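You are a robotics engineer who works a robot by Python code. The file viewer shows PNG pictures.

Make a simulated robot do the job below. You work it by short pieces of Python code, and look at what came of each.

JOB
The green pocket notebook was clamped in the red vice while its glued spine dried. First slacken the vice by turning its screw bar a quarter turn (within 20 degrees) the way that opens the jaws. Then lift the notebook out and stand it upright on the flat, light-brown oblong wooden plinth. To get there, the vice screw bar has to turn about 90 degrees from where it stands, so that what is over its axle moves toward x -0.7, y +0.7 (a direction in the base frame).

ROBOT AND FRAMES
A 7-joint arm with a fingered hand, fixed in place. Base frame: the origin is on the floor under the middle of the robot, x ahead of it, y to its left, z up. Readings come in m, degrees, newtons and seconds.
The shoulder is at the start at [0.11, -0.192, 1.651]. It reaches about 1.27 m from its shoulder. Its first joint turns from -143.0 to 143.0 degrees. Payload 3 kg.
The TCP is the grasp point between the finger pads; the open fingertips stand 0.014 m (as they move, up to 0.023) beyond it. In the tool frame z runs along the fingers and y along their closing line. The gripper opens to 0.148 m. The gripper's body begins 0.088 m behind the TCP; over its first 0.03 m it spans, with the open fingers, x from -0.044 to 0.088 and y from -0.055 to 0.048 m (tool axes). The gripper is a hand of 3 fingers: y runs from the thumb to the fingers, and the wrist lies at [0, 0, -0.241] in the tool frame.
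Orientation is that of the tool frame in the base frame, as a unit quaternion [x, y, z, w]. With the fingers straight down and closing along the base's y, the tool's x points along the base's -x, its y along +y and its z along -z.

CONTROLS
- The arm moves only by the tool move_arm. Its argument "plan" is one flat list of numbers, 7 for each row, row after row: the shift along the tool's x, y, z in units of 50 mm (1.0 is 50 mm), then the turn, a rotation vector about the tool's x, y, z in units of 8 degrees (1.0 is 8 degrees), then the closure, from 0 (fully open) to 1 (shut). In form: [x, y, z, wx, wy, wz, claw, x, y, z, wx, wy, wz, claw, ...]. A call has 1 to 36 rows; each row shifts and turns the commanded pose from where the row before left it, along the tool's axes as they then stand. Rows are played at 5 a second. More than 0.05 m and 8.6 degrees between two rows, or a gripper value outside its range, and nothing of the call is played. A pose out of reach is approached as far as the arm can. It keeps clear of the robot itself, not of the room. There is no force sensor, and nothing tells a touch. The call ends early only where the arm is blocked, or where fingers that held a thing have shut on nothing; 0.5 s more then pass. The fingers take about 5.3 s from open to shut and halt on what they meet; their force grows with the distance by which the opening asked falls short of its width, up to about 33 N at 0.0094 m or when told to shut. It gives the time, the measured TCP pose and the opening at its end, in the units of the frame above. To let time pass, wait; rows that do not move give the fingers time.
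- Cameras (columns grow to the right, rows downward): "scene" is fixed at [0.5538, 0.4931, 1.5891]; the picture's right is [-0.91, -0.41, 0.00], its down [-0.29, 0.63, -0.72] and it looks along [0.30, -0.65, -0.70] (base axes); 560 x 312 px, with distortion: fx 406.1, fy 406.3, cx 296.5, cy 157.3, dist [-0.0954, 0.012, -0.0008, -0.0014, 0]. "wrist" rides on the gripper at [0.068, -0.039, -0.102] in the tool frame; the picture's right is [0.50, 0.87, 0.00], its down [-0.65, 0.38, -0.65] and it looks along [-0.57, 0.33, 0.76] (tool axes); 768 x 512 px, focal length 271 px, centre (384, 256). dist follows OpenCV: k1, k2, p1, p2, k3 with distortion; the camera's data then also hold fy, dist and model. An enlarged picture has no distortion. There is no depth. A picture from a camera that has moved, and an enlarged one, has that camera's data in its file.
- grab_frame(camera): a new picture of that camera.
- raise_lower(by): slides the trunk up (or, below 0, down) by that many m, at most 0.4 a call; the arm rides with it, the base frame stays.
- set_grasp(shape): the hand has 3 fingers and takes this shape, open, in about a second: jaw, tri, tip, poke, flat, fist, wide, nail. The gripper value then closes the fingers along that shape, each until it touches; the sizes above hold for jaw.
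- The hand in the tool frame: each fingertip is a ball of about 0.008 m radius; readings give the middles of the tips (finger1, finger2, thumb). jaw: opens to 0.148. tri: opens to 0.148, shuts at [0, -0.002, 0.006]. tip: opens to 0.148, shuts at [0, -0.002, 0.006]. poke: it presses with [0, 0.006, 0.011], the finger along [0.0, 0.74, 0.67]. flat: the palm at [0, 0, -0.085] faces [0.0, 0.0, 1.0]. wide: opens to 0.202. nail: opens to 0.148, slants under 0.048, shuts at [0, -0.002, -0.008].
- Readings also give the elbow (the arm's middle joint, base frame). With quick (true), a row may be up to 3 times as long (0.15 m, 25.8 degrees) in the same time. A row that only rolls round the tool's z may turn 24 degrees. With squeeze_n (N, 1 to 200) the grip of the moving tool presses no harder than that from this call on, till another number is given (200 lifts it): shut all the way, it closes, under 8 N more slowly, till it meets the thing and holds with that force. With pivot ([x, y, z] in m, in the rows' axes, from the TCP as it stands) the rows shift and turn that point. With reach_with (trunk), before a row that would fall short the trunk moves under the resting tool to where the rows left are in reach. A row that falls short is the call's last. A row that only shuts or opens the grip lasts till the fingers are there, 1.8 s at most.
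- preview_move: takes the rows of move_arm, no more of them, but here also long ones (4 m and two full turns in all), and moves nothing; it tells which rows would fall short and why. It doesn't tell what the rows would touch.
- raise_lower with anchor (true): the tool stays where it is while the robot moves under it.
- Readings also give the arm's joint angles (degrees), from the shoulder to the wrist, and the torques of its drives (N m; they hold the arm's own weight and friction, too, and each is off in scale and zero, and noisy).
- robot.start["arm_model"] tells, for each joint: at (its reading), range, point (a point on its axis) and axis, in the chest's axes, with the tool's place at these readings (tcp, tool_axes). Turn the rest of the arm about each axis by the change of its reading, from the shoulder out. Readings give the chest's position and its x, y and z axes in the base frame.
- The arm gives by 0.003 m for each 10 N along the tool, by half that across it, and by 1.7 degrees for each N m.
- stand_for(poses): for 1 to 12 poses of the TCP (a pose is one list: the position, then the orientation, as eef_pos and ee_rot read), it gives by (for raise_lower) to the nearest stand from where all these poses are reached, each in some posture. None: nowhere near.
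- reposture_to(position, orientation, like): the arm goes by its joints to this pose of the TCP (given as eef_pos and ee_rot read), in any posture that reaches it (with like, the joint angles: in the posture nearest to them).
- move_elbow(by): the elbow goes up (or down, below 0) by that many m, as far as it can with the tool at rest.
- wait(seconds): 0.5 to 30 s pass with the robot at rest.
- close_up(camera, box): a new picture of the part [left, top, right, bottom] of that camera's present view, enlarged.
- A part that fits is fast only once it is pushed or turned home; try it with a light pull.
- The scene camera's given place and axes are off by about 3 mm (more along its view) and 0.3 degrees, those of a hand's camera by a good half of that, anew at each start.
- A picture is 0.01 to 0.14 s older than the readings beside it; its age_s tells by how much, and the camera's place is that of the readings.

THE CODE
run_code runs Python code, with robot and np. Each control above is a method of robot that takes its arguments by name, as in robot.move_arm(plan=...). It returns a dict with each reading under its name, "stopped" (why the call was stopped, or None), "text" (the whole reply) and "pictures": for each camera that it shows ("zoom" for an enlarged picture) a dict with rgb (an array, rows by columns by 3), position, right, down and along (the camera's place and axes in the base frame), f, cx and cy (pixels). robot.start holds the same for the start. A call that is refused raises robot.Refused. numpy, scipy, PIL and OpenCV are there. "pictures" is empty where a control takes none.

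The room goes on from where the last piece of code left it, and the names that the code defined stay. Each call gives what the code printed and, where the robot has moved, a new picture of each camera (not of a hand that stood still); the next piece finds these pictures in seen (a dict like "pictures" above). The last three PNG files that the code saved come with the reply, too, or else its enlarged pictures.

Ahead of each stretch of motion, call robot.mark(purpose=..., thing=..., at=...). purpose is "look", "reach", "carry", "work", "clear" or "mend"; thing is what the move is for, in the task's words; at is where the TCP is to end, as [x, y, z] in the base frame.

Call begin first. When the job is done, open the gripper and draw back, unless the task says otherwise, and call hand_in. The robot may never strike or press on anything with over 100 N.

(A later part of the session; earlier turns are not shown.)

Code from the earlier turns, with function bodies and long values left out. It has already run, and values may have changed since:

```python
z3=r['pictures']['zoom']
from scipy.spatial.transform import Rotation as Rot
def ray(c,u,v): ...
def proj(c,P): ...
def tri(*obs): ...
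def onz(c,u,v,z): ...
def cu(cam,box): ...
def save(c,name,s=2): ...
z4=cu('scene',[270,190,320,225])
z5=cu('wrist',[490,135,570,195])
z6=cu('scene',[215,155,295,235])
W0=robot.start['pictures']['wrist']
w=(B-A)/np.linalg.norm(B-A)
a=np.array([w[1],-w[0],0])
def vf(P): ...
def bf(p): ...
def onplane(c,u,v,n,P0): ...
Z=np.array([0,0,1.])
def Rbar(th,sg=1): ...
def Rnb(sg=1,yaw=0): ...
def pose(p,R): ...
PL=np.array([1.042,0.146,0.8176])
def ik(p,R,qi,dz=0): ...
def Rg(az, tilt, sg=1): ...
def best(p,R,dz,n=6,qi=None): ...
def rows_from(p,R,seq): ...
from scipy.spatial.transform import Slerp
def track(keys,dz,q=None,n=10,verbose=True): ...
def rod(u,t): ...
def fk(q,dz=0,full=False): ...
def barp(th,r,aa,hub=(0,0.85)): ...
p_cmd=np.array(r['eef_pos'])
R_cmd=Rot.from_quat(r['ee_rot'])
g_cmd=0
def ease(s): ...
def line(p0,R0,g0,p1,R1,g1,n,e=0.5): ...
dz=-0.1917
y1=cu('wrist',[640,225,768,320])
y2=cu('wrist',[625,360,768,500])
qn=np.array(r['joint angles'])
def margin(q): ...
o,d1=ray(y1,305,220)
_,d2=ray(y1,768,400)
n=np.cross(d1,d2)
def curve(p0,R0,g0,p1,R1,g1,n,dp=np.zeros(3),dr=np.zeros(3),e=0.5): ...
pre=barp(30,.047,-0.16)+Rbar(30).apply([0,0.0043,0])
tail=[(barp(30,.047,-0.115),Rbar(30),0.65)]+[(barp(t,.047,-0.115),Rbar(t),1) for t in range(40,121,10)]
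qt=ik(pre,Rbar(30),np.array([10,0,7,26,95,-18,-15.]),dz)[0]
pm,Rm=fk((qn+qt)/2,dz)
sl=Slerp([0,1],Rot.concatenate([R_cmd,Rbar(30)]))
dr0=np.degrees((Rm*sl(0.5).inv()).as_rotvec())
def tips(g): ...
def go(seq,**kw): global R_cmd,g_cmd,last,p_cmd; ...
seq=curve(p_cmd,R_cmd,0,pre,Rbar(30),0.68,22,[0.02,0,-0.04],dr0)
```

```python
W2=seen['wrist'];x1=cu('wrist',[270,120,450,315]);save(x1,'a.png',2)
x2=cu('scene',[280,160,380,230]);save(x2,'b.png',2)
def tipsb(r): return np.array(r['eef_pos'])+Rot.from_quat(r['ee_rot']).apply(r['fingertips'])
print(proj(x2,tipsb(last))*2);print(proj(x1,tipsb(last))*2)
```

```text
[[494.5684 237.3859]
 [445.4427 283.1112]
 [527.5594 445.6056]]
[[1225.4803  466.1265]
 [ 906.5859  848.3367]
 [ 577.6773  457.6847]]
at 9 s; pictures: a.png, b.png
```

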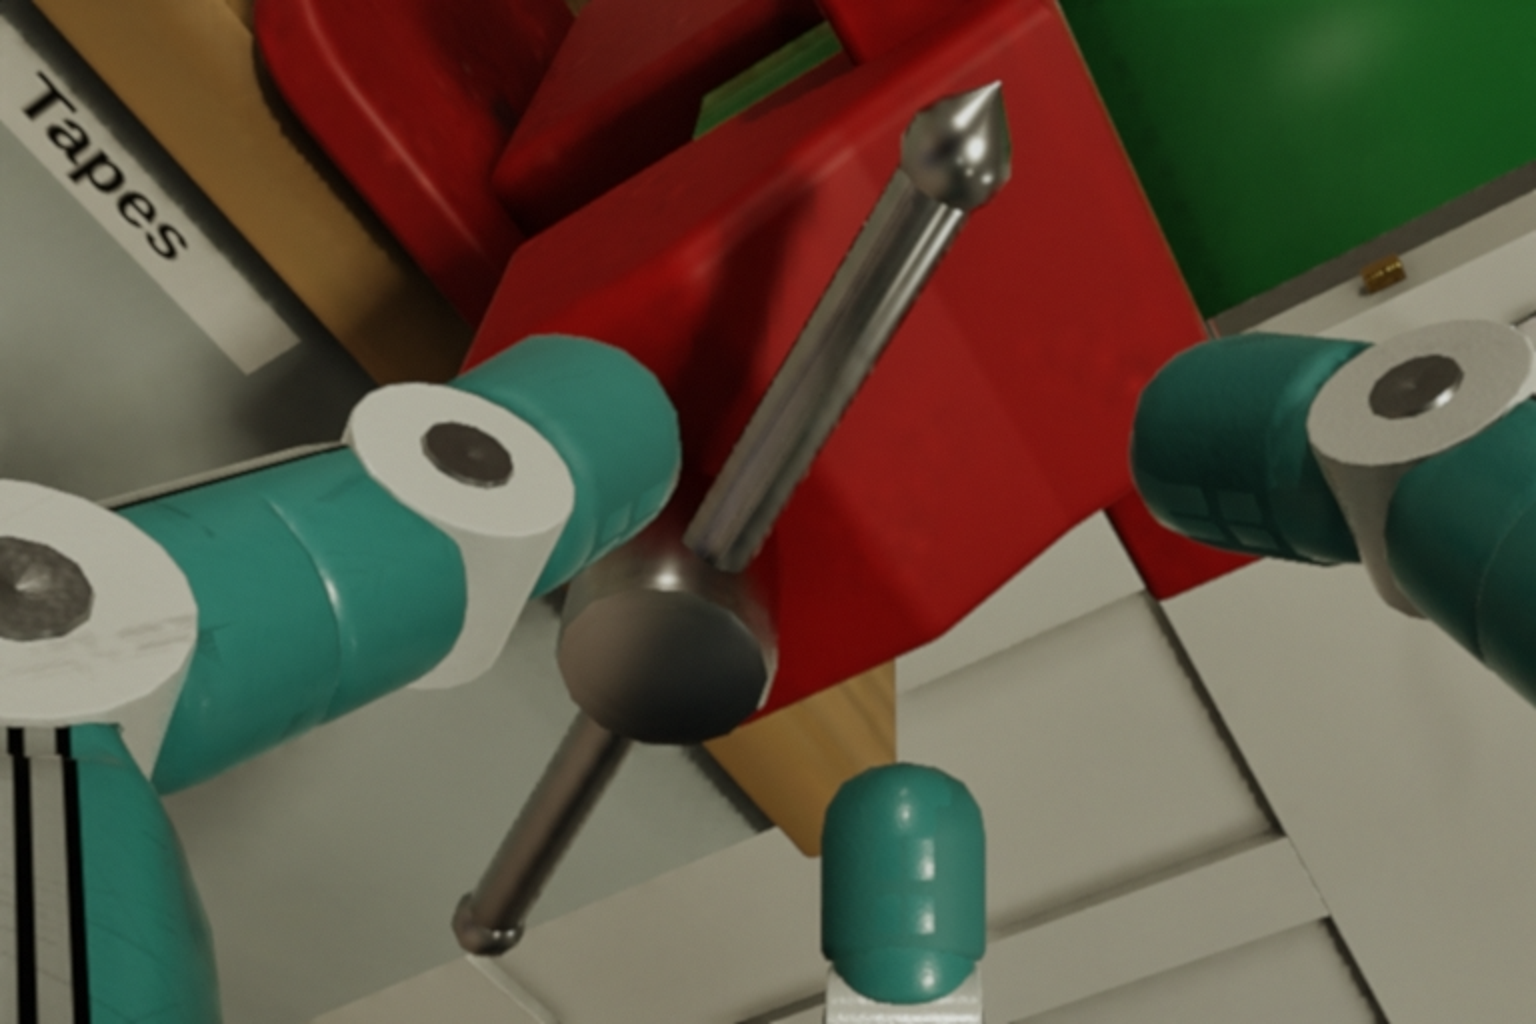

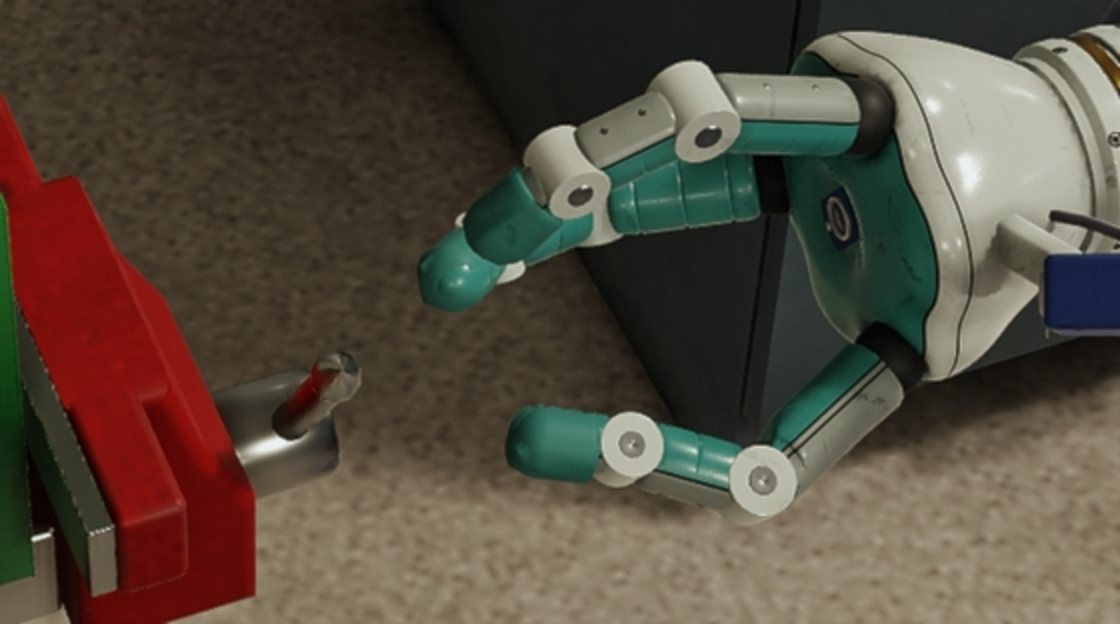

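```python
U,e=tri((x1,956/2,152/2),(z4,737/2,223/2));print(vf(U),e)
Lo,e=tri((x1,487/2,925/2),(z5,279,229));print(vf(Lo),e)
H,e=tri((x1,664/2,668/2),(y1,222,135));print(vf(H),e)
H,e=tri((x1,664/2,668/2),(z4,715/2,305/2));print(vf(H),e)
print('upper by two wrist views',vf(onplane(x1,956/2,152/2,n,o)))
print('corr scene',vf(tri((x1,956/2,152/2),(x2,(337-10)/2,(378+5)/2))[0]))
for aa in (-0.103,-0.105,-0.107):
    u=vf(onplane(x1,956/2,152/2,a,bf([aa,0,0])));l=vf(onplane(x1,487/2,925/2,a,bf([aa,0,0])));h=vf(onplane(x1,664/2,668/2,a,bf([aa-0.012,0,0])))
    print(aa,(u+l)/2,h,np.linalg.norm(u-l)/2,np.degrees(np.arctan2((u-l)[1],(u-l)[2])))
```

```text
[-0.1066  0.0377  0.9127] [0.0009, 0.0009]
[-0.1042 -0.0374  0.7818] [0.0007, 0.0007]
[-0.1148  0.0002  0.8469] [0.0005, 0.0005]
[-0.1184  0.0019  0.8502] [0.001, 0.001]
upper by two wrist views [-0.1044  0.0378  0.9118]
corr scene [-0.1044  0.0376  0.912 ]
-0.103 [-0.103  -0.0002  0.8466] [-0.115   0.0006  0.8476] 0.07508221700895149 29.973900870905318
-0.105 [-0.105   0.0009  0.8477] [-0.117   0.0018  0.8488] 0.07413894638116522 29.973900870905286
-0.107 [-0.107   0.0021  0.8488] [-0.119  0.003  0.85 ] 0.073195675753379 29.97390087090532
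at 9 s; pictures: none, as the robot has not moved
```

```python
def sync():
    global p_cmd,R_cmd
    p_cmd=np.array(last['eef_pos']);R_cmd=Rot.from_quat(last['ee_rot'])
sync()
HUB=(0.0005,0.847);AB=-0.107;RB=0.046
def gp(th,aa=AB): return barp(th,RB,aa,HUB)+Rbar(th).apply([0,0.0043,0])
robot.mark(purpose='reach',thing='vice screw bar',at=[float(v) for v in gp(30)])
seq=line(p_cmd,R_cmd,0.68,gp(30),Rbar(30),0.78,6)+[(gp(30),Rbar(30),1.0)]
go(seq,squeeze_n=25)
x3=cu('wrist',[270,80,500,320]);save(x3,'a.png',1)
x4=cu('scene',[265,170,355,235]);save(x4,'b.png',2)
```

```text
t: 12.1
eef_pos: [0.7829, -0.0298, 0.8865]
ee_rot: [0.563, 0.429, 0.7, -0.092]
finger_gap: 0.0039
shape: jaw
fingertips: [[0.0055, 0.0041, 0.0052], [-0.005, 0.0033, 0.0047], [-0.0002, -0.0092, 0.0049]]
joint angles: [43.6, -2.8, -29.0, 23.0, 32.2, -30.0, -37.3]
joint torques: [0.77, 4.81, -5.62, 12.69, 1.86, -0.73, -0.05]
elbow: [0.3537, -0.0933, 0.9238]
joints allow a turn about the tool's z of: [220.0, -150.0]
trunk travel left (down, up): [-0.579, 0.311]
chest position: [0.0029, 0.0005, 1.3755]
chest axes: [[1.0, 0.0004, -0.0019], [-0.0004, 1.0, 0.0005], [0.0019, -0.0005, 1.0]]
stopped None err [ 0.0046  0.0048 -0.0025] [ 0.2441 -0.0279  0.1801] vf [-0.1003  0.02    0.8865]
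at 12 s; pictures: scene, wrist, a.png, b.png
```

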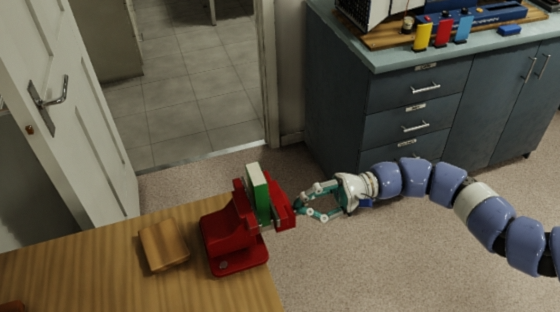

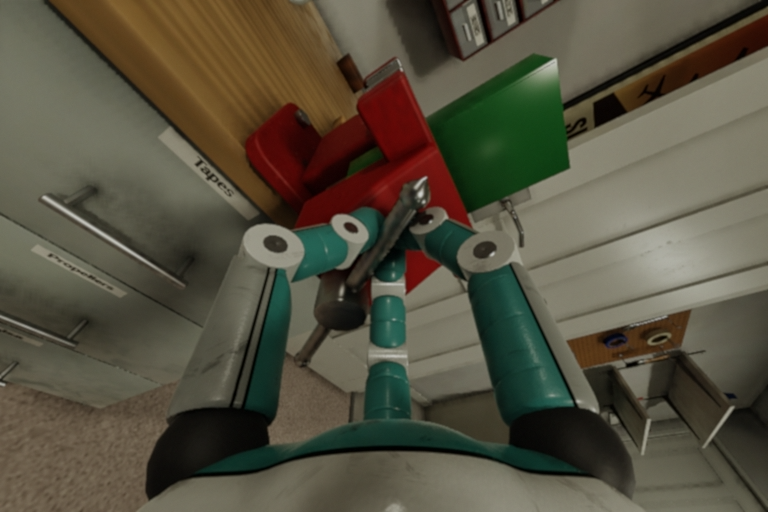

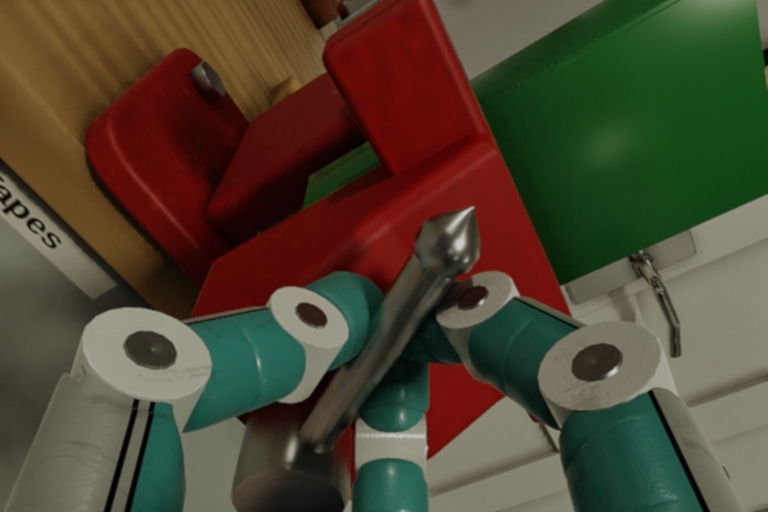

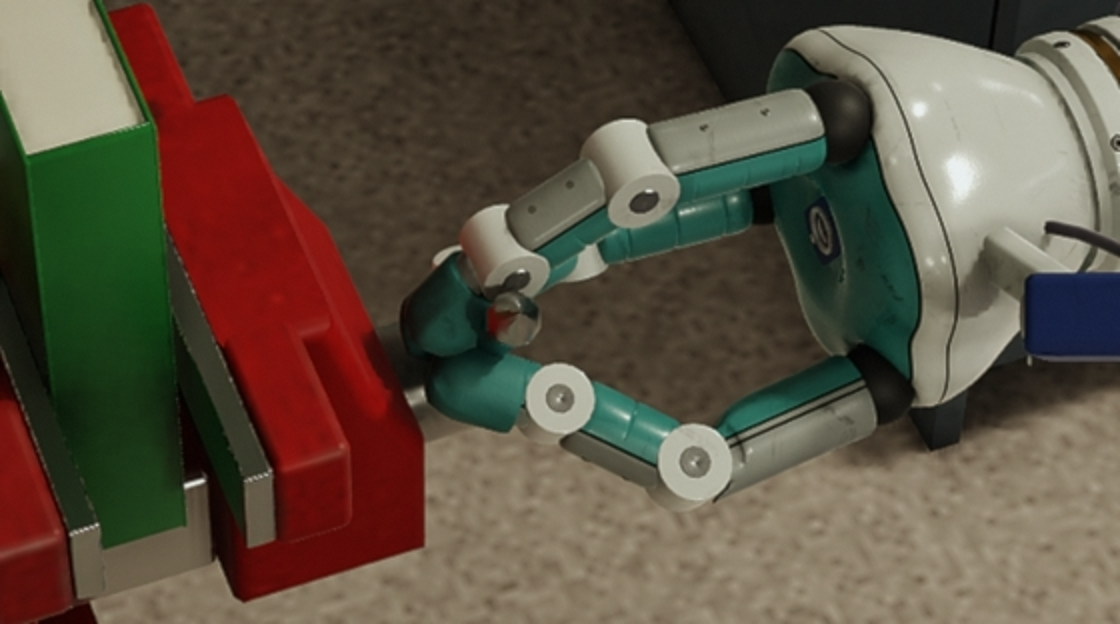

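```python
P,e=tri((x1,820/2,150/2),(z6,878/2,470/2));print('near corner',vf(P),e)
P,e=tri((x1,935/2,638/2),(z3,357,205));print('far corner',vf(P),e)
P,e=tri((x1,956/2,152/2),(x3,447,245));print('ball',vf(P),e,vf(onplane(x3,447,245,a,bf([-0.104,0,0]))))
print([vf(t) for t in tipsb(last)])
print(vf(onplane(x1,935/2,638/2,w,bf([0,-0.036,0]))),vf(onplane(z3,359,145,w,bf([0,-0.036,0]))),vf(onplane(z3,357,205,w,bf([0,-0.036,0]))))
```

```text
near corner [-0.0829  0.0427  0.892 ] [0.0042, 0.0042]
far corner [-0.0639 -0.048   0.8639] [0.0005, 0.0005]
ball [-0.1019  0.0372  0.91  ] [0.0015, 0.0015] [-0.104   0.0384  0.9089]
[array([-0.0951,  0.0192,  0.8933]), array([-0.0956,  0.0147,  0.8838]), array([-0.0955,  0.0279,  0.8817])]
[-0.0818 -0.036   0.8698] [-0.0844 -0.036   0.8324] [-0.0442 -0.036   0.8381]
at 12 s; pictures: none, as the robot has not moved
```

```python
robot.mark(purpose='work',thing='vice screw bar',at=[float(v) for v in gp(120)])
ths=[30+90*(0.5*s+0.5*ease(s)) for s in np.linspace(0,1,19)[1:]]
go([(gp(t),Rbar(t),1.0) for t in ths])
x5=cu('wrist',[270,120,500,380]);save(x5,'a.png',1)
x6=cu('scene',[260,170,360,255]);save(x6,'b.png',2)
```

```text
t: 16.2
eef_pos: [0.7658, -0.013, 0.8277]
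ee_rot: [0.094, 0.7, 0.563, 0.43]
finger_gap: 0.0041
shape: jaw
fingertips: [[0.0046, 0.0033, 0.0044], [-0.0056, 0.0018, 0.0049], [-0.0002, -0.0092, 0.0049]]
joint angles: [30.3, -0.5, -15.9, 21.6, 59.7, -24.4, -124.8]
joint torques: [0.32, -0.52, -0.49, 4.05, 1.13, -1.32, -0.13]
elbow: [0.3116, -0.1359, 0.8468]
joints allow a turn about the tool's z of: [320.0, -50.0]
trunk travel left (down, up): [-0.579, 0.311]
chest position: [0.0025, 0.0001, 1.3755]
chest axes: [[1.0, 0.0001, -0.0016], [-0.0001, 1.0, 0.0007], [0.0016, -0.0007, 1.0]]
stopped None err [ 0.0034  0.0055 -0.    ] [-0.3416  0.2463  0.2775] vf [-0.1007  0.044   0.8277]
at 16 s; pictures: scene, wrist, a.png, b.png
```

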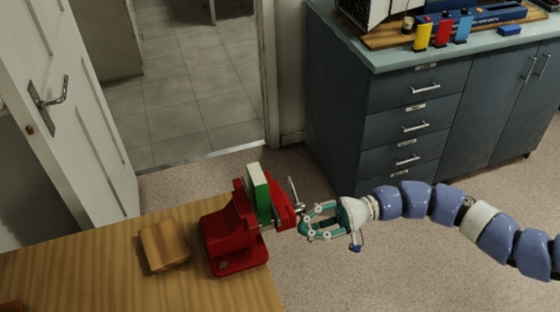

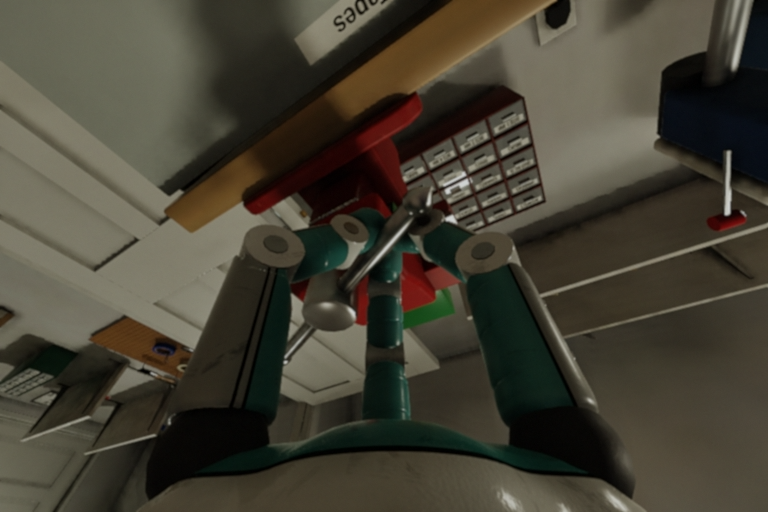

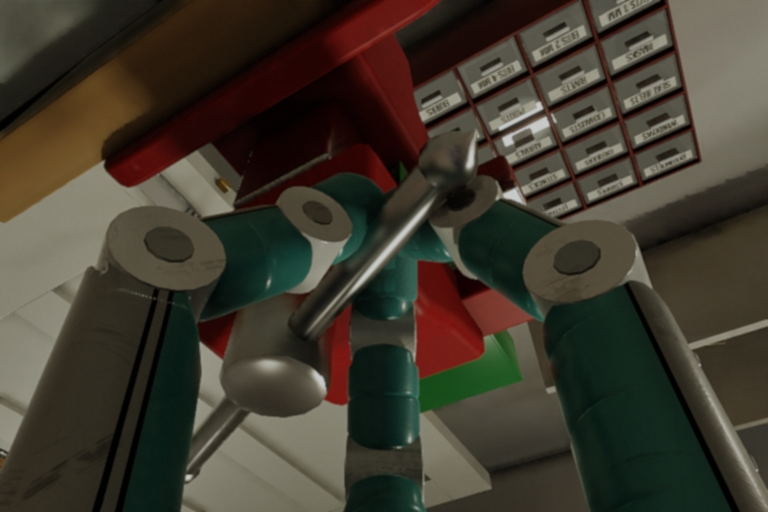

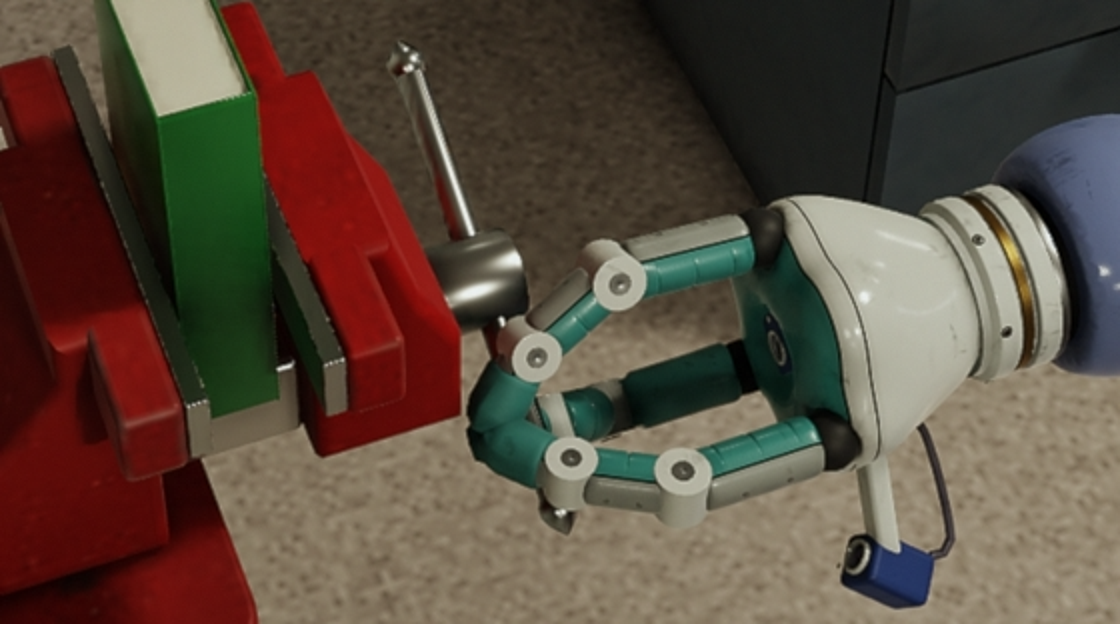

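```python
U,e=tri((x5,449,160),(x6,557/2,515/2));print(vf(U),e)
Lo,e=tri((x5,188,472),(x6,405/2,60/2));print(vf(Lo),e)
d=vf(U)-vf(Lo);print('angle',np.degrees(np.arctan2(d[1],d[2])))
c6=cu('scene',[215,155,295,235]);save(c6,'a.png')
```

```text
[-0.1075  0.069   0.813 ] [0.0006, 0.0006]
[-0.1057 -0.0683  0.8824] [0.0017, 0.0017]
angle 116.81770568084936
at 16 s; pictures: a.png
```

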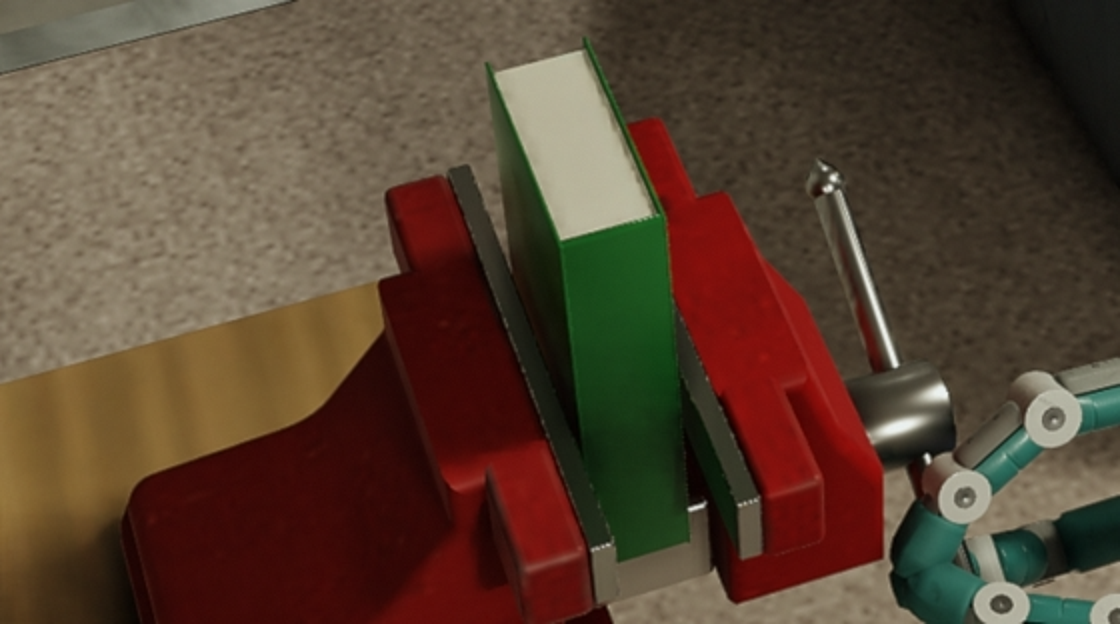

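```python
AZ=np.degrees(np.arctan2(-w[1],-w[0]));TILT=42
RN=Rg(AZ,TILT)
def handpts(g):
    rr=0.082-0.074*g;P=[]
    for ang in (30,150,270):
        u=np.array([np.cos(np.radians(ang)),np.sin(np.radians(ang)),0])
        ks=[(rr,0.006),(rr+0.014*g,-0.012),(0.072-0.034*g,-0.038),(0.04,-0.088)]
        for (r0,za),(r1,zb) in zip(ks[:-1],ks[1:]):
            for s in (0,0.33,0.66): P.append(list(u*(r0+(r1-r0)*s)+[0,0,za+(zb-za)*s])+[0.009])
    P+=[[0.072,-0.041,-0.108,0.022],[0,0,-0.125,0.052],[0,0,-0.19,0.045],[0,0,-0.24,0.05]]
    return np.array(P)
def dbox(p,lo,hi): return np.linalg.norm(np.maximum(np.maximum(np.array(lo)-p,p-np.array(hi)),0))
def dseg(p,A,B):
    A=np.array(A);B=np.array(B);t=np.clip((p-A)@(B-A)/((B-A)@(B-A)),0,1);return np.linalg.norm(p-A-t*(B-A))
def clear(p,R,g,nb=True):
    m=(9,'')
    for h in handpts(g):
        v=vf(p+R.apply(h[:3]))
        ds={'jaws':dbox(v,[-0.067,-0.072,0.9],[0.036,0.072,0.927]),'body':dbox(v,[-0.086,-0.04,0.8],[0.115,0.04,0.89]),'slope':dbox(v,[-0.078,-0.04,0.8],[0.055,0.04,0.91]),'bar':dseg(v,[-0.106,0.068,0.813],[-0.106,-0.068,0.882])-0.005,'hub':dseg(v,[-0.086,0,0.847],[-0.108,0,0.847])-0.015,'table':dbox(v,[-0.01,-0.15,0],[0.7,1.5,0.797])}
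        if nb: ds['nb']=dbox(v,[-0.031,-0.038,0.86],[-0.003,0.034,0.996])
        for k,d in ds.items(): m=min(m,(round(float(d-h[3]),3),k))
    return m
NG=bf([-0.010,-0.002,0.969])-RN.apply([0,0,0.006])
NP=NG-RN.apply([0,0,0.07])
def bez(P,u): P=[np.array(p) for p in P];return (1-u)**3*P[0]+3*u*(1-u)**2*P[1]+3*u*u*(1-u)*P[2]+u**3*P[3]
s1=[(gp(120),Rbar(120),0.72),(gp(120,-0.114),Rbar(120),0.70),(gp(120,-0.127),Rbar(120),0.68)]
P0=gp(120,-0.127);CP=[P0,P0-0.06*a+0.04*Z+0.01*w,NP-0.13*a+0.01*Z+0.015*w,NP]
sl=Slerp([0,1],Rot.concatenate([Rbar(120),RN]))
s2=[(bez(CP,u),sl(0.5*u+0.5*ease(u)),0.68+(0.5-0.68)*u) for u in [0.7*s+0.3*ease(s) for s in np.linspace(0,1,19)[1:]]]
seq=s1+s2
print([clear(*s) for s in seq])
tail=line(NP,RN,0.5,NG,RN,0.53,3)+[(NG+[0,0,0.04],RN,1),(NG+[0,0,0.08],RN,1)]+line(NG+[0,0,0.08],RN,1,PL+[0,0,0.21],Rg(15,TILT),1,8,0)+[(PL+[0,0,0.16],Rg(15,TILT),1),(PL+[0,0,0.11],Rg(15,TILT),1)]
print([clear(*s) for s in tail[:3]],[ (az,clear(PL+[0,0,0.107],Rg(az,TILT),0.5,False)) for az in (0,10,20,30)])
print(np.abs(np.array(rows_from(p_cmd,R_cmd,seq)).reshape(-1,7)).max(0))
print(robot.preview_move(plan=rows_from(p_cmd,R_cmd,seq+tail))['text'])
```

```text
[(0.001, 'bar'), (0.001, 'bar'), (0.007, 'hub'), (0.013, 'hub'), (0.02, 'hub'), (0.026, 'bar'), (0.031, 'hub'), (0.035, 'hub'), (0.041, 'hub'), (0.05, 'hub'), (0.055, 'jaws'), (0.047, 'jaws'), (0.041, 'jaws'), (0.039, 'jaws'), (0.042, 'jaws'), (0.043, 'nb'), (0.038, 'nb'), (0.037, 'nb'), (0.035, 'nb'), (0.033, 'nb'), (0.027, 'nb')]
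[(0.016, 'nb'), (0.007, 'nb'), (0.005, 'nb')] [(0, (0.036, 'slope')), (10, (0.031, 'slope')), (20, (0.028, 'jaws')), (30, (0.027, 'jaws'))]
[0.1819 0.3467 0.26   0.8905 0.0936 0.0936 0.72  ]
every row is in reach
fingertips at the last pose, as now bent (base frame): [[1.04, 0.153, 0.92], [1.048, 0.154, 0.926], [1.047, 0.142, 0.922]]
at 16 s; pictures: scene, wrist
```

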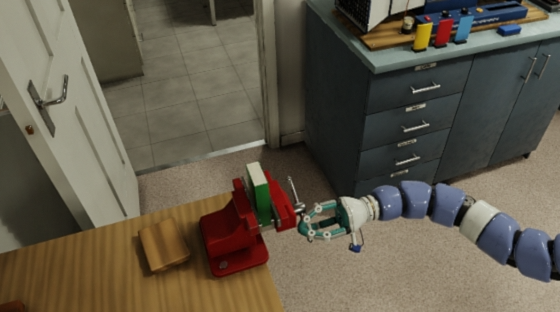

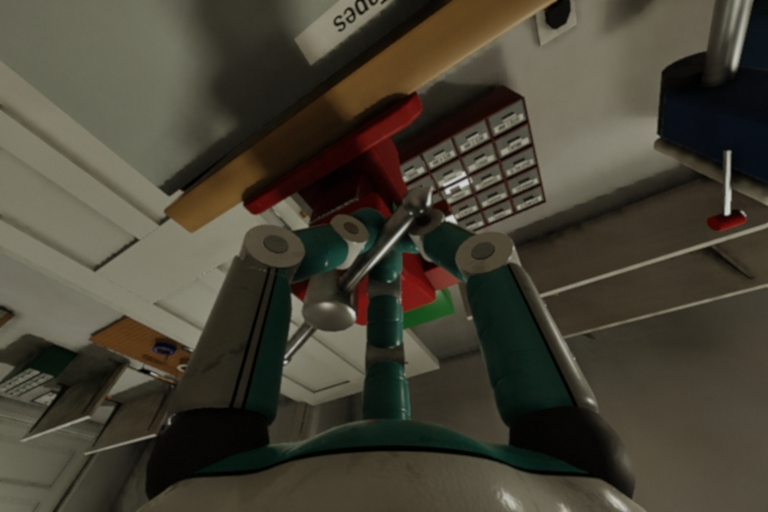

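```python
print('base corner',vf(onz(W0,721,296,0.8)),vf(onz(W0,768,240,0.8)))
Wn=seen['wrist']
for uv in [(727,220),(660,140),(720,80),(768,200)]:
    o_,d_=ray(Wn,*uv);print(uv,[vf(o_+d_*t).round(2) for t in (0.4,0.6,0.8,1.0)])
q=np.array(last['joint angles'])
for i,(p,R,g) in enumerate(seq+tail):
    q=ik(p,R,q,dz)[0]
    if i in (12,20,25): print(np.array([vf(j) for j in fk(q,dz,True)[3][6:]]).T.round(2))
```

```text
base corner [0.3498 0.4448 0.8   ] [0.1761 0.4448 0.8   ]
(727, 220) [array([0.  , 0.29, 1.04]), array([0.11, 0.39, 1.17]), array([0.21, 0.49, 1.31]), array([0.32, 0.59, 1.45])]
(660, 140) [array([0.07, 0.28, 0.97]), array([0.21, 0.37, 1.08]), array([0.35, 0.47, 1.19]), array([0.49, 0.57, 1.3 ])]
(720, 80) [array([0.07, 0.32, 0.94]), array([0.21, 0.43, 1.03]), array([0.34, 0.55, 1.12]), array([0.48, 0.66, 1.21])]
(768, 200) [array([0.  , 0.31, 1.02]), array([0.1 , 0.42, 1.15]), array([0.2 , 0.53, 1.28]), array([0.3 , 0.64, 1.42])]
[[-0.62 -0.56 -0.48 -0.42 -0.4  -0.38 -0.33 -0.28 -0.24]
 [ 0.41  0.42  0.4   0.37  0.32  0.29  0.23  0.18  0.15]
 [ 0.99  0.95  0.94  0.97  1.04  1.09  1.12  1.11  1.07]]
[[-0.44 -0.36 -0.28 -0.21 -0.16 -0.11 -0.05 -0.01 -0.01]
 [ 0.35  0.35  0.35  0.34  0.33  0.32  0.27  0.21  0.17]
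 [ 1.09  1.07  1.07  1.11  1.16  1.21  1.23  1.2   1.16]]
[[-0.43 -0.35 -0.27 -0.2  -0.15 -0.1  -0.05 -0.01 -0.01]
 [ 0.33  0.32  0.32  0.3   0.29  0.28  0.23  0.16  0.12]
 [ 1.1   1.08  1.09  1.13  1.19  1.24  1.26  1.23  1.19]]
at 16 s; pictures: none, as the robot has not moved
```

```python
robot.mark(purpose='clear',thing='vice screw bar',at=[float(v) for v in s1[-1][0]])
go(s1)
if last['stopped'] is None:
    robot.mark(purpose='reach',thing='green pocket notebook',at=[float(v) for v in NG])
    go(s2)
x7=cu('wrist',[250,60,520,330]);save(x7,'a.png',2)
x8=cu('scene',[215,140,330,245]);save(x8,'b.png',2)
```

```text
t: 18.0
eef_pos: [0.7466, -0.0278, 0.8266]
ee_rot: [0.093, 0.7, 0.562, 0.43]
finger_gap: 0.0464
shape: jaw
fingertips: [[0.0276, 0.0156, 0.0052], [-0.0274, 0.0159, 0.0054], [0.0002, -0.0314, 0.006]]
joint angles: [31.5, -1.2, -15.3, 22.4, 60.5, -25.4, -124.0]
joint torques: [-0.93, 10.12, -7.0, 5.67, 1.99, 0.1, -0.11]
elbow: [0.2964, -0.1377, 0.8427]
joints allow a turn about the tool's z of: [320.0, -50.0]
trunk travel left (down, up): [-0.579, 0.311]
chest position: [0.0011, -0.0004, 1.3762]
chest axes: [[1.0, 0.0, -0.001], [0.0, 1.0, 0.0011], [0.001, -0.0011, 1.0]]
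stopped None err [-0.0015  0.0047 -0.0011] [-0.3111  0.2997  0.1478] vf [-0.1248  0.0469  0.8266]
t: 22.1
eef_pos: [0.8271, 0.0563, 1.0249]
ee_rot: [0.359, 0.863, -0.138, 0.329]
finger_gap: 0.0731
shape: jaw
fingertips: [[0.0384, 0.0226, 0.0064], [-0.0384, 0.0222, 0.0068], [0.0006, -0.0449, 0.0059]]
joint angles: [-18.1, 17.3, -19.7, 18.8, -74.4, -36.8, -37.7]
joint torques: [-0.91, 22.2, -3.62, 3.07, -1.43, 0.34, -0.11]
elbow: [0.4668, 0.1279, 1.1233]
joints allow a turn about the tool's z of: [210.0, -140.0]
trunk travel left (down, up): [-0.579, 0.311]
chest position: [0.0026, 0.0001, 1.3744]
chest axes: [[1.0, 0.0001, -0.0017], [-0.0001, 1.0, 0.0002], [0.0017, -0.0002, 1.0]]
stopped None err [ 0.0001  0.0021 -0.0006] [-0.0408  0.2164 -0.2141] vf [-0.0084  0.0503  1.0249]
at 22 s; pictures: scene, wrist, a.png, b.png
```

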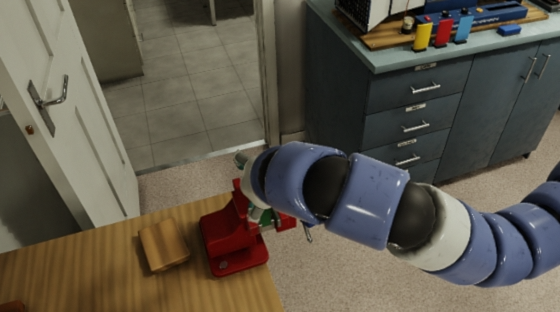

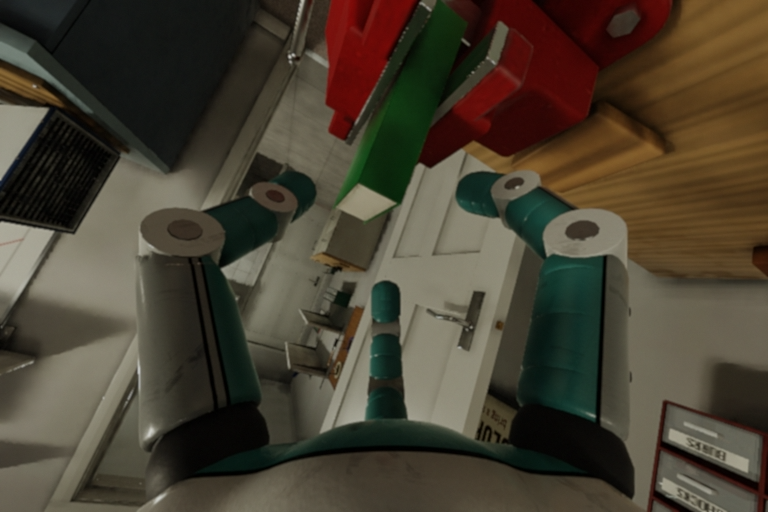

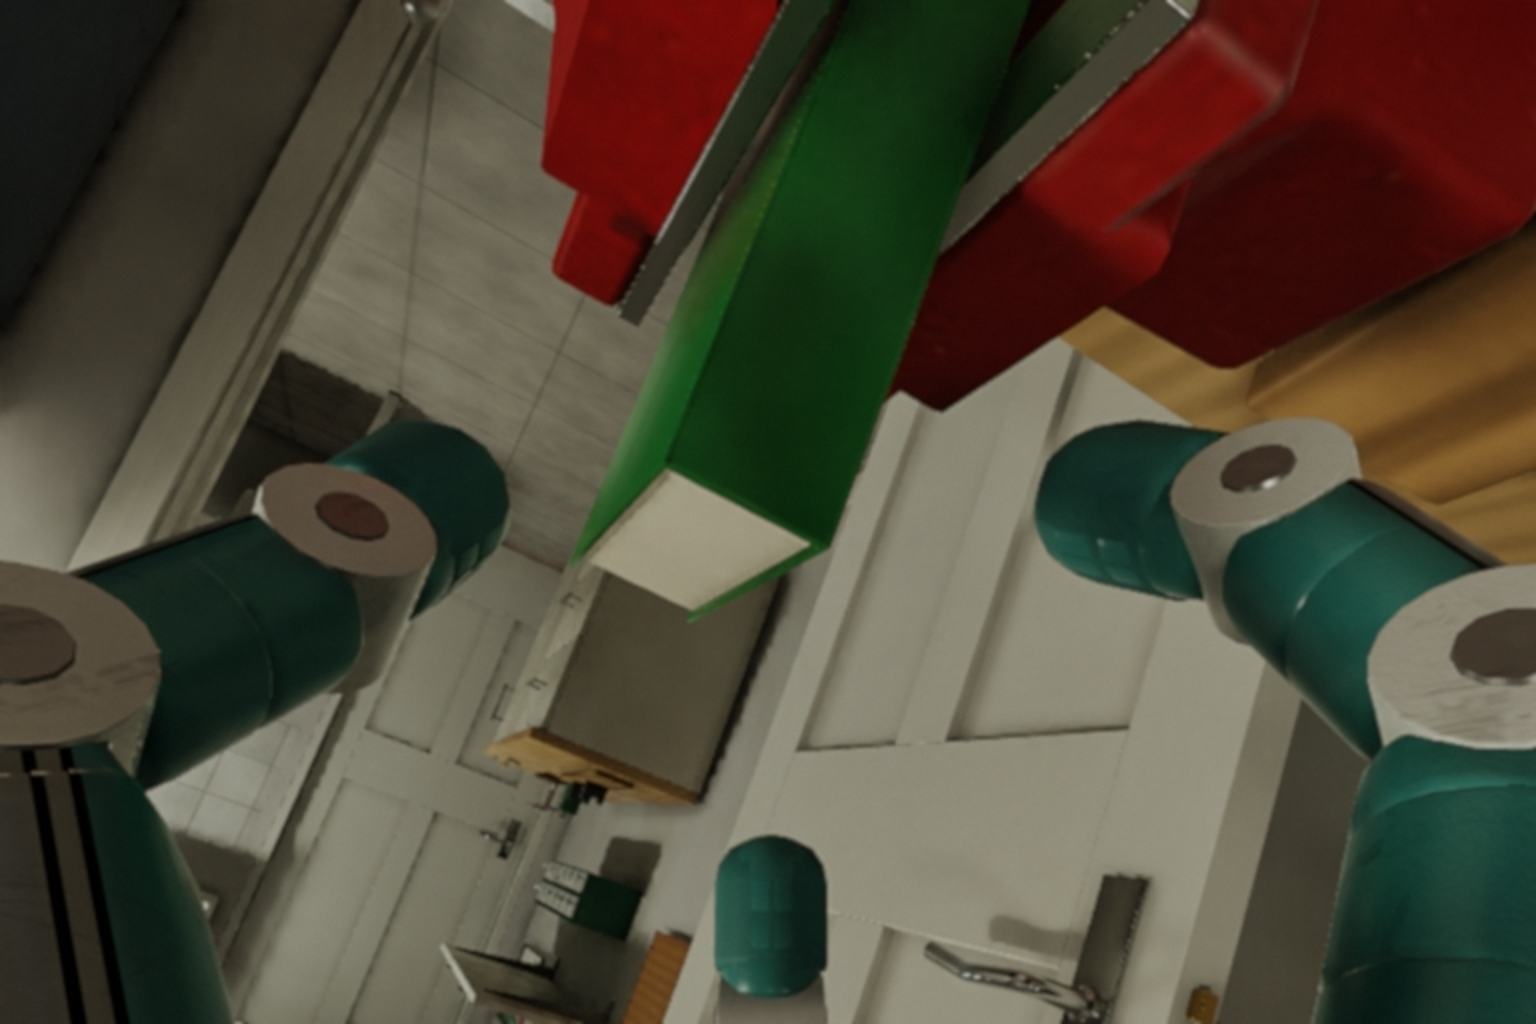

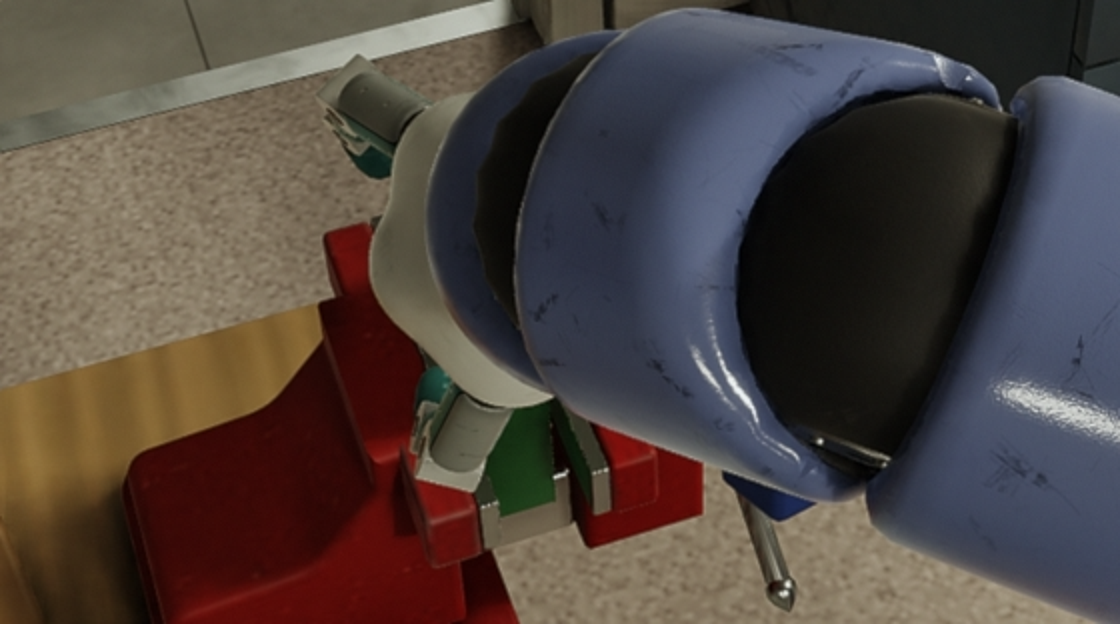

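```python
W3=seen['wrist']
for o_ in [((x7,668/2,467/2),(c6,665/2,215/2)),((x7,829/2,547/2),(c6,561/2,243/2)),((x7,573/2,560/2),(c6,587/2,37/2)),((x7,690/2,622/2),(c6,487/2,63/2))]:
    P,e=tri(*o_);print(vf(P),e,vf(onz(*o_[0],0.996)))
print('bottom',vf(tri((W3,467,24),(c6,590/2,568/2))[0]),vf(onplane(W3,467,24,w,bf([0,0.033,0]))),vf(onplane(c6,689/2,541/2,w,bf([0,0.033,0]))))
U=vf(onplane(x8,783/2,594/2,a,bf([-0.107,0,0])));Lo=vf(tri((W3,294,58),(x6,405/2,60/2))[0]);print(U,Lo,proj(x8,bf([-0.1075,0.069,0.813]))*2)
```

```text
[-0.0288  0.0306  0.9963] [0.0027, 0.0027] [-0.0269  0.0338  0.996 ]
[-0.0017  0.0313  0.9963] [0.0028, 0.0028] [-0.0007  0.0353  0.996 ]
[-0.029  -0.0415  0.9935] [0.0027, 0.0027] [-0.0278 -0.0286  0.996 ]
[-0.0011 -0.0388  0.9957] [0.0024, 0.0024] [-0.0003 -0.0329  0.996 ]
bottom [-0.0012  0.0355  0.8663] [0.0001 0.033  0.8599] [-0.0304  0.033   0.8647]
[-0.107   0.0721  0.8194] [-0.1094 -0.0818  0.8677] [780.8909 596.9913]
at 22 s; pictures: none, as the robot has not moved
```

```python
p_cmd=np.array(last['eef_pos'])
NG=bf([-0.0077,-0.001,0.969])-RN.apply([0,0,0.006])
robot.mark(purpose='reach',thing='green pocket notebook',at=[float(v) for v in NG])
go(line(p_cmd,R_cmd,0.5,NG,RN,0.55,7)+[(NG,RN,1.0)],squeeze_n=18)
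x9=cu('wrist',[200,20,580,400]);save(x9,'a.png',2)
```

```text
t: 26.1
eef_pos: [0.8599, 0.0243, 0.9738]
ee_rot: [0.358, 0.863, -0.137, 0.328]
finger_gap: 0.031
shape: jaw
fingertips: [[0.0093, 0.0101, 0.0021], [-0.0074, 0.0113, 0.002], [0.0003, -0.0287, 0.0064]]
joint angles: [-14.0, 16.6, -18.4, 17.8, -68.7, -34.8, -35.1]
joint torques: [-1.66, 23.28, -3.43, 5.43, -1.6, 0.39, -0.06]
elbow: [0.4871, 0.0935, 1.0986]
joints allow a turn about the tool's z of: [200.0, -150.0]
trunk travel left (down, up): [-0.579, 0.311]
chest position: [0.0027, -0.0001, 1.3744]
chest axes: [[1.0, 0.0, -0.0018], [0.0, 1.0, 0.0003], [0.0018, -0.0003, 1.0]]
stopped None err [-0.0009  0.0012  0.0003] [-0.1362  0.3408 -0.2909] vf [-0.0075  0.0045  0.9738]
at 26 s; pictures: scene, wrist, a.png
```

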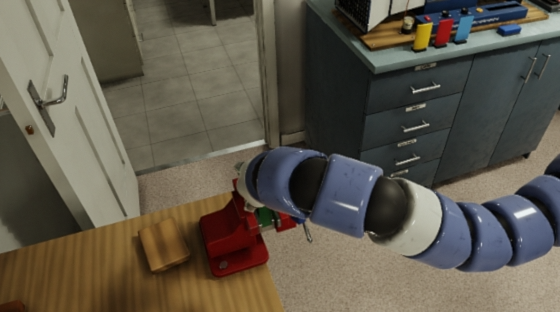

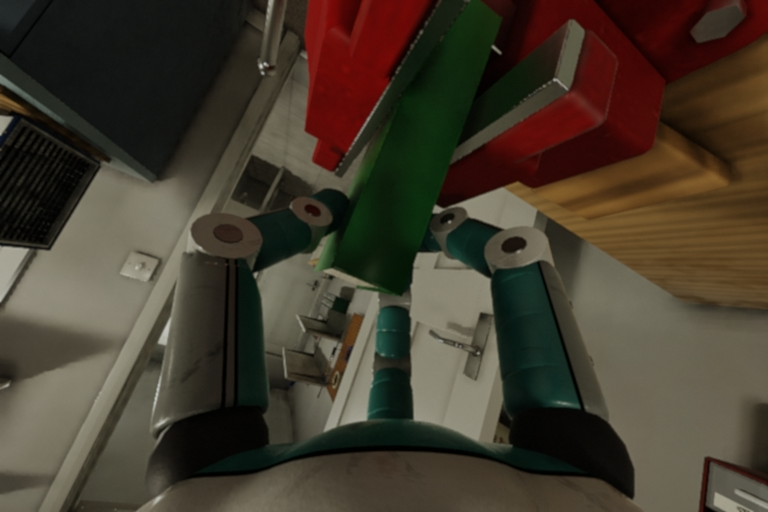

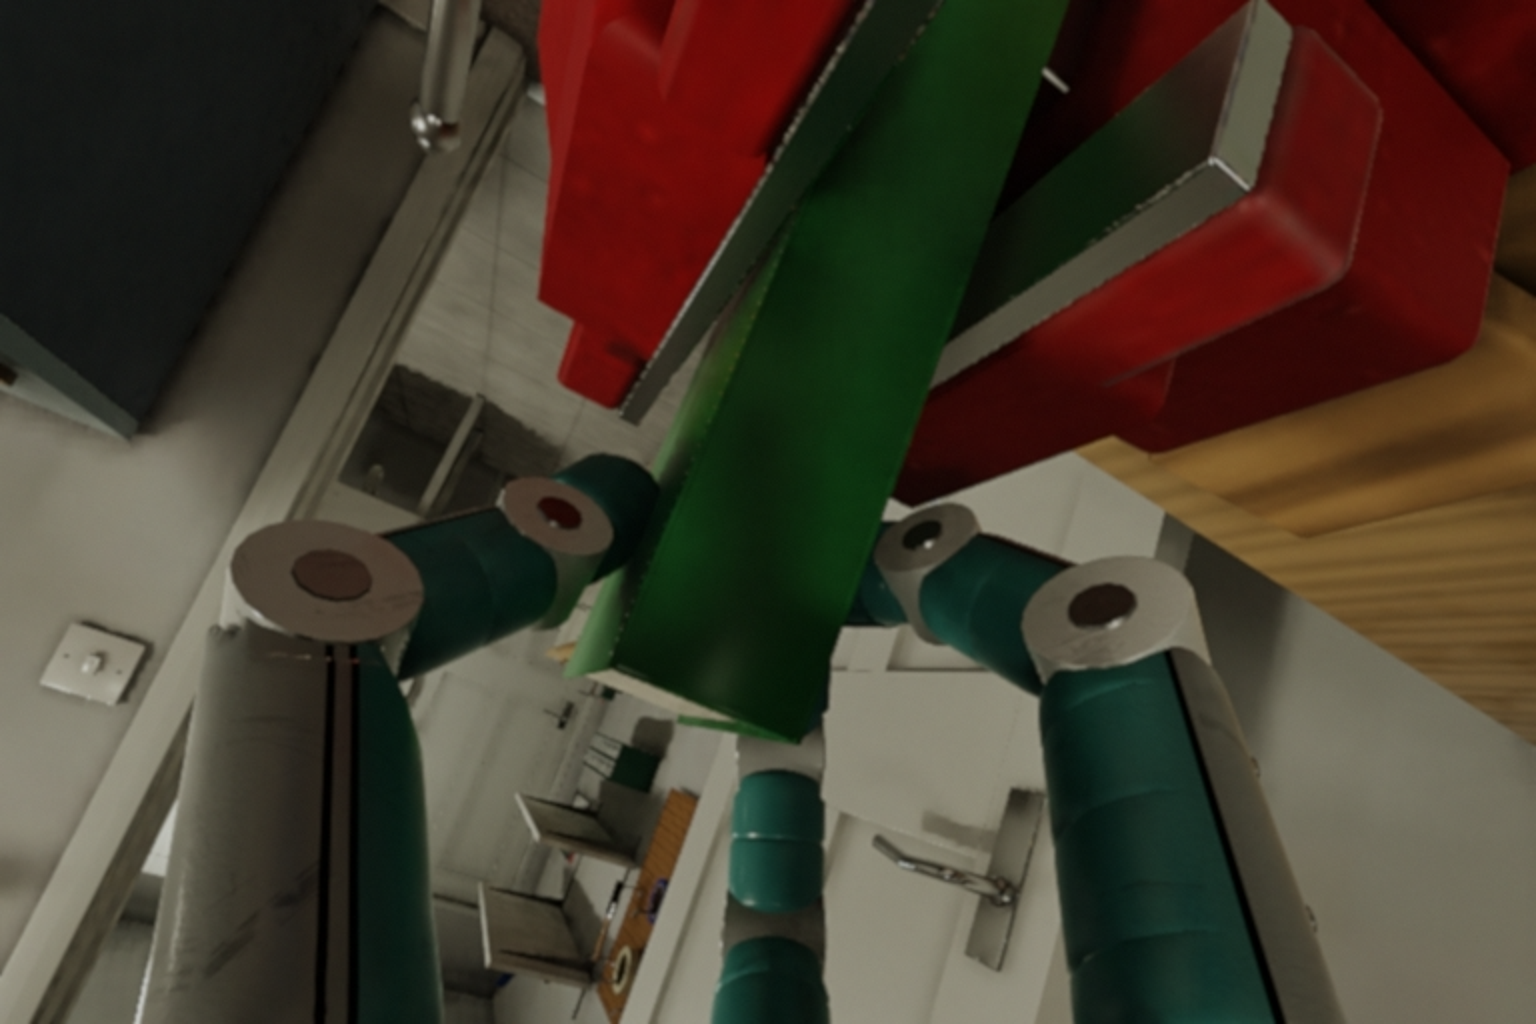

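```python
W4=seen['wrist'];G4=dict(last)
print([vf(onplane(x9,u/2,v/2,w,bf([0,0.034,0]))) for u,v in [(611,667),(798,743)]],vf(onplane(W4,503,18,w,bf([0,0.034,0]))))
print(vf(tri((x9,611/2,667/2),(x7,668/2,467/2))[0]),vf(tri((x9,798/2,743/2),(x7,829/2,547/2))[0]))
robot.mark(purpose='carry',thing='green pocket notebook',at=[float(v) for v in PL+[0,0,0.11]])
go(line(NG,RN,1,NG+[0,0,0.088],RN,1,9))
x10=cu('wrist',[220,0,600,340]);save(x10,'a.png',2)
x11=cu('scene',[190,120,330,245]);save(x11,'b.png',2)
```

```text
[array([-0.0307,  0.034 ,  0.9966]), array([-0.0033,  0.034 ,  0.9968])] [0.0005 0.034  0.8597]
[-0.0288  0.0341  0.9964] [-0.0018  0.0342  0.9963]
t: 28.6
eef_pos: [0.859, 0.0252, 1.0611]
ee_rot: [0.358, 0.863, -0.137, 0.329]
finger_gap: 0.031
shape: jaw
fingertips: [[0.009, 0.0085, 0.0031], [-0.0088, 0.0095, 0.0021], [-0.0002, -0.029, 0.0066]]
joint angles: [-15.2, 18.8, -18.7, 18.6, -70.7, -37.2, -41.1]
joint torques: [-1.4, 26.22, -3.31, 6.13, -1.81, 1.24, -0.11]
elbow: [0.5005, 0.1068, 1.1506]
joints allow a turn about the tool's z of: [210.0, -140.0]
trunk travel left (down, up): [-0.579, 0.311]
chest position: [0.0029, -0.0001, 1.3744]
chest axes: [[1.0, 0.0, -0.002], [0.0, 1.0, 0.0003], [0.002, -0.0003, 1.0]]
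stopped None err [-0.0018  0.0021 -0.0004] [-0.1774  0.242  -0.275 ] vf [-0.0075  0.0057  1.0611]
at 29 s; pictures: scene, wrist, a.png, b.png
```

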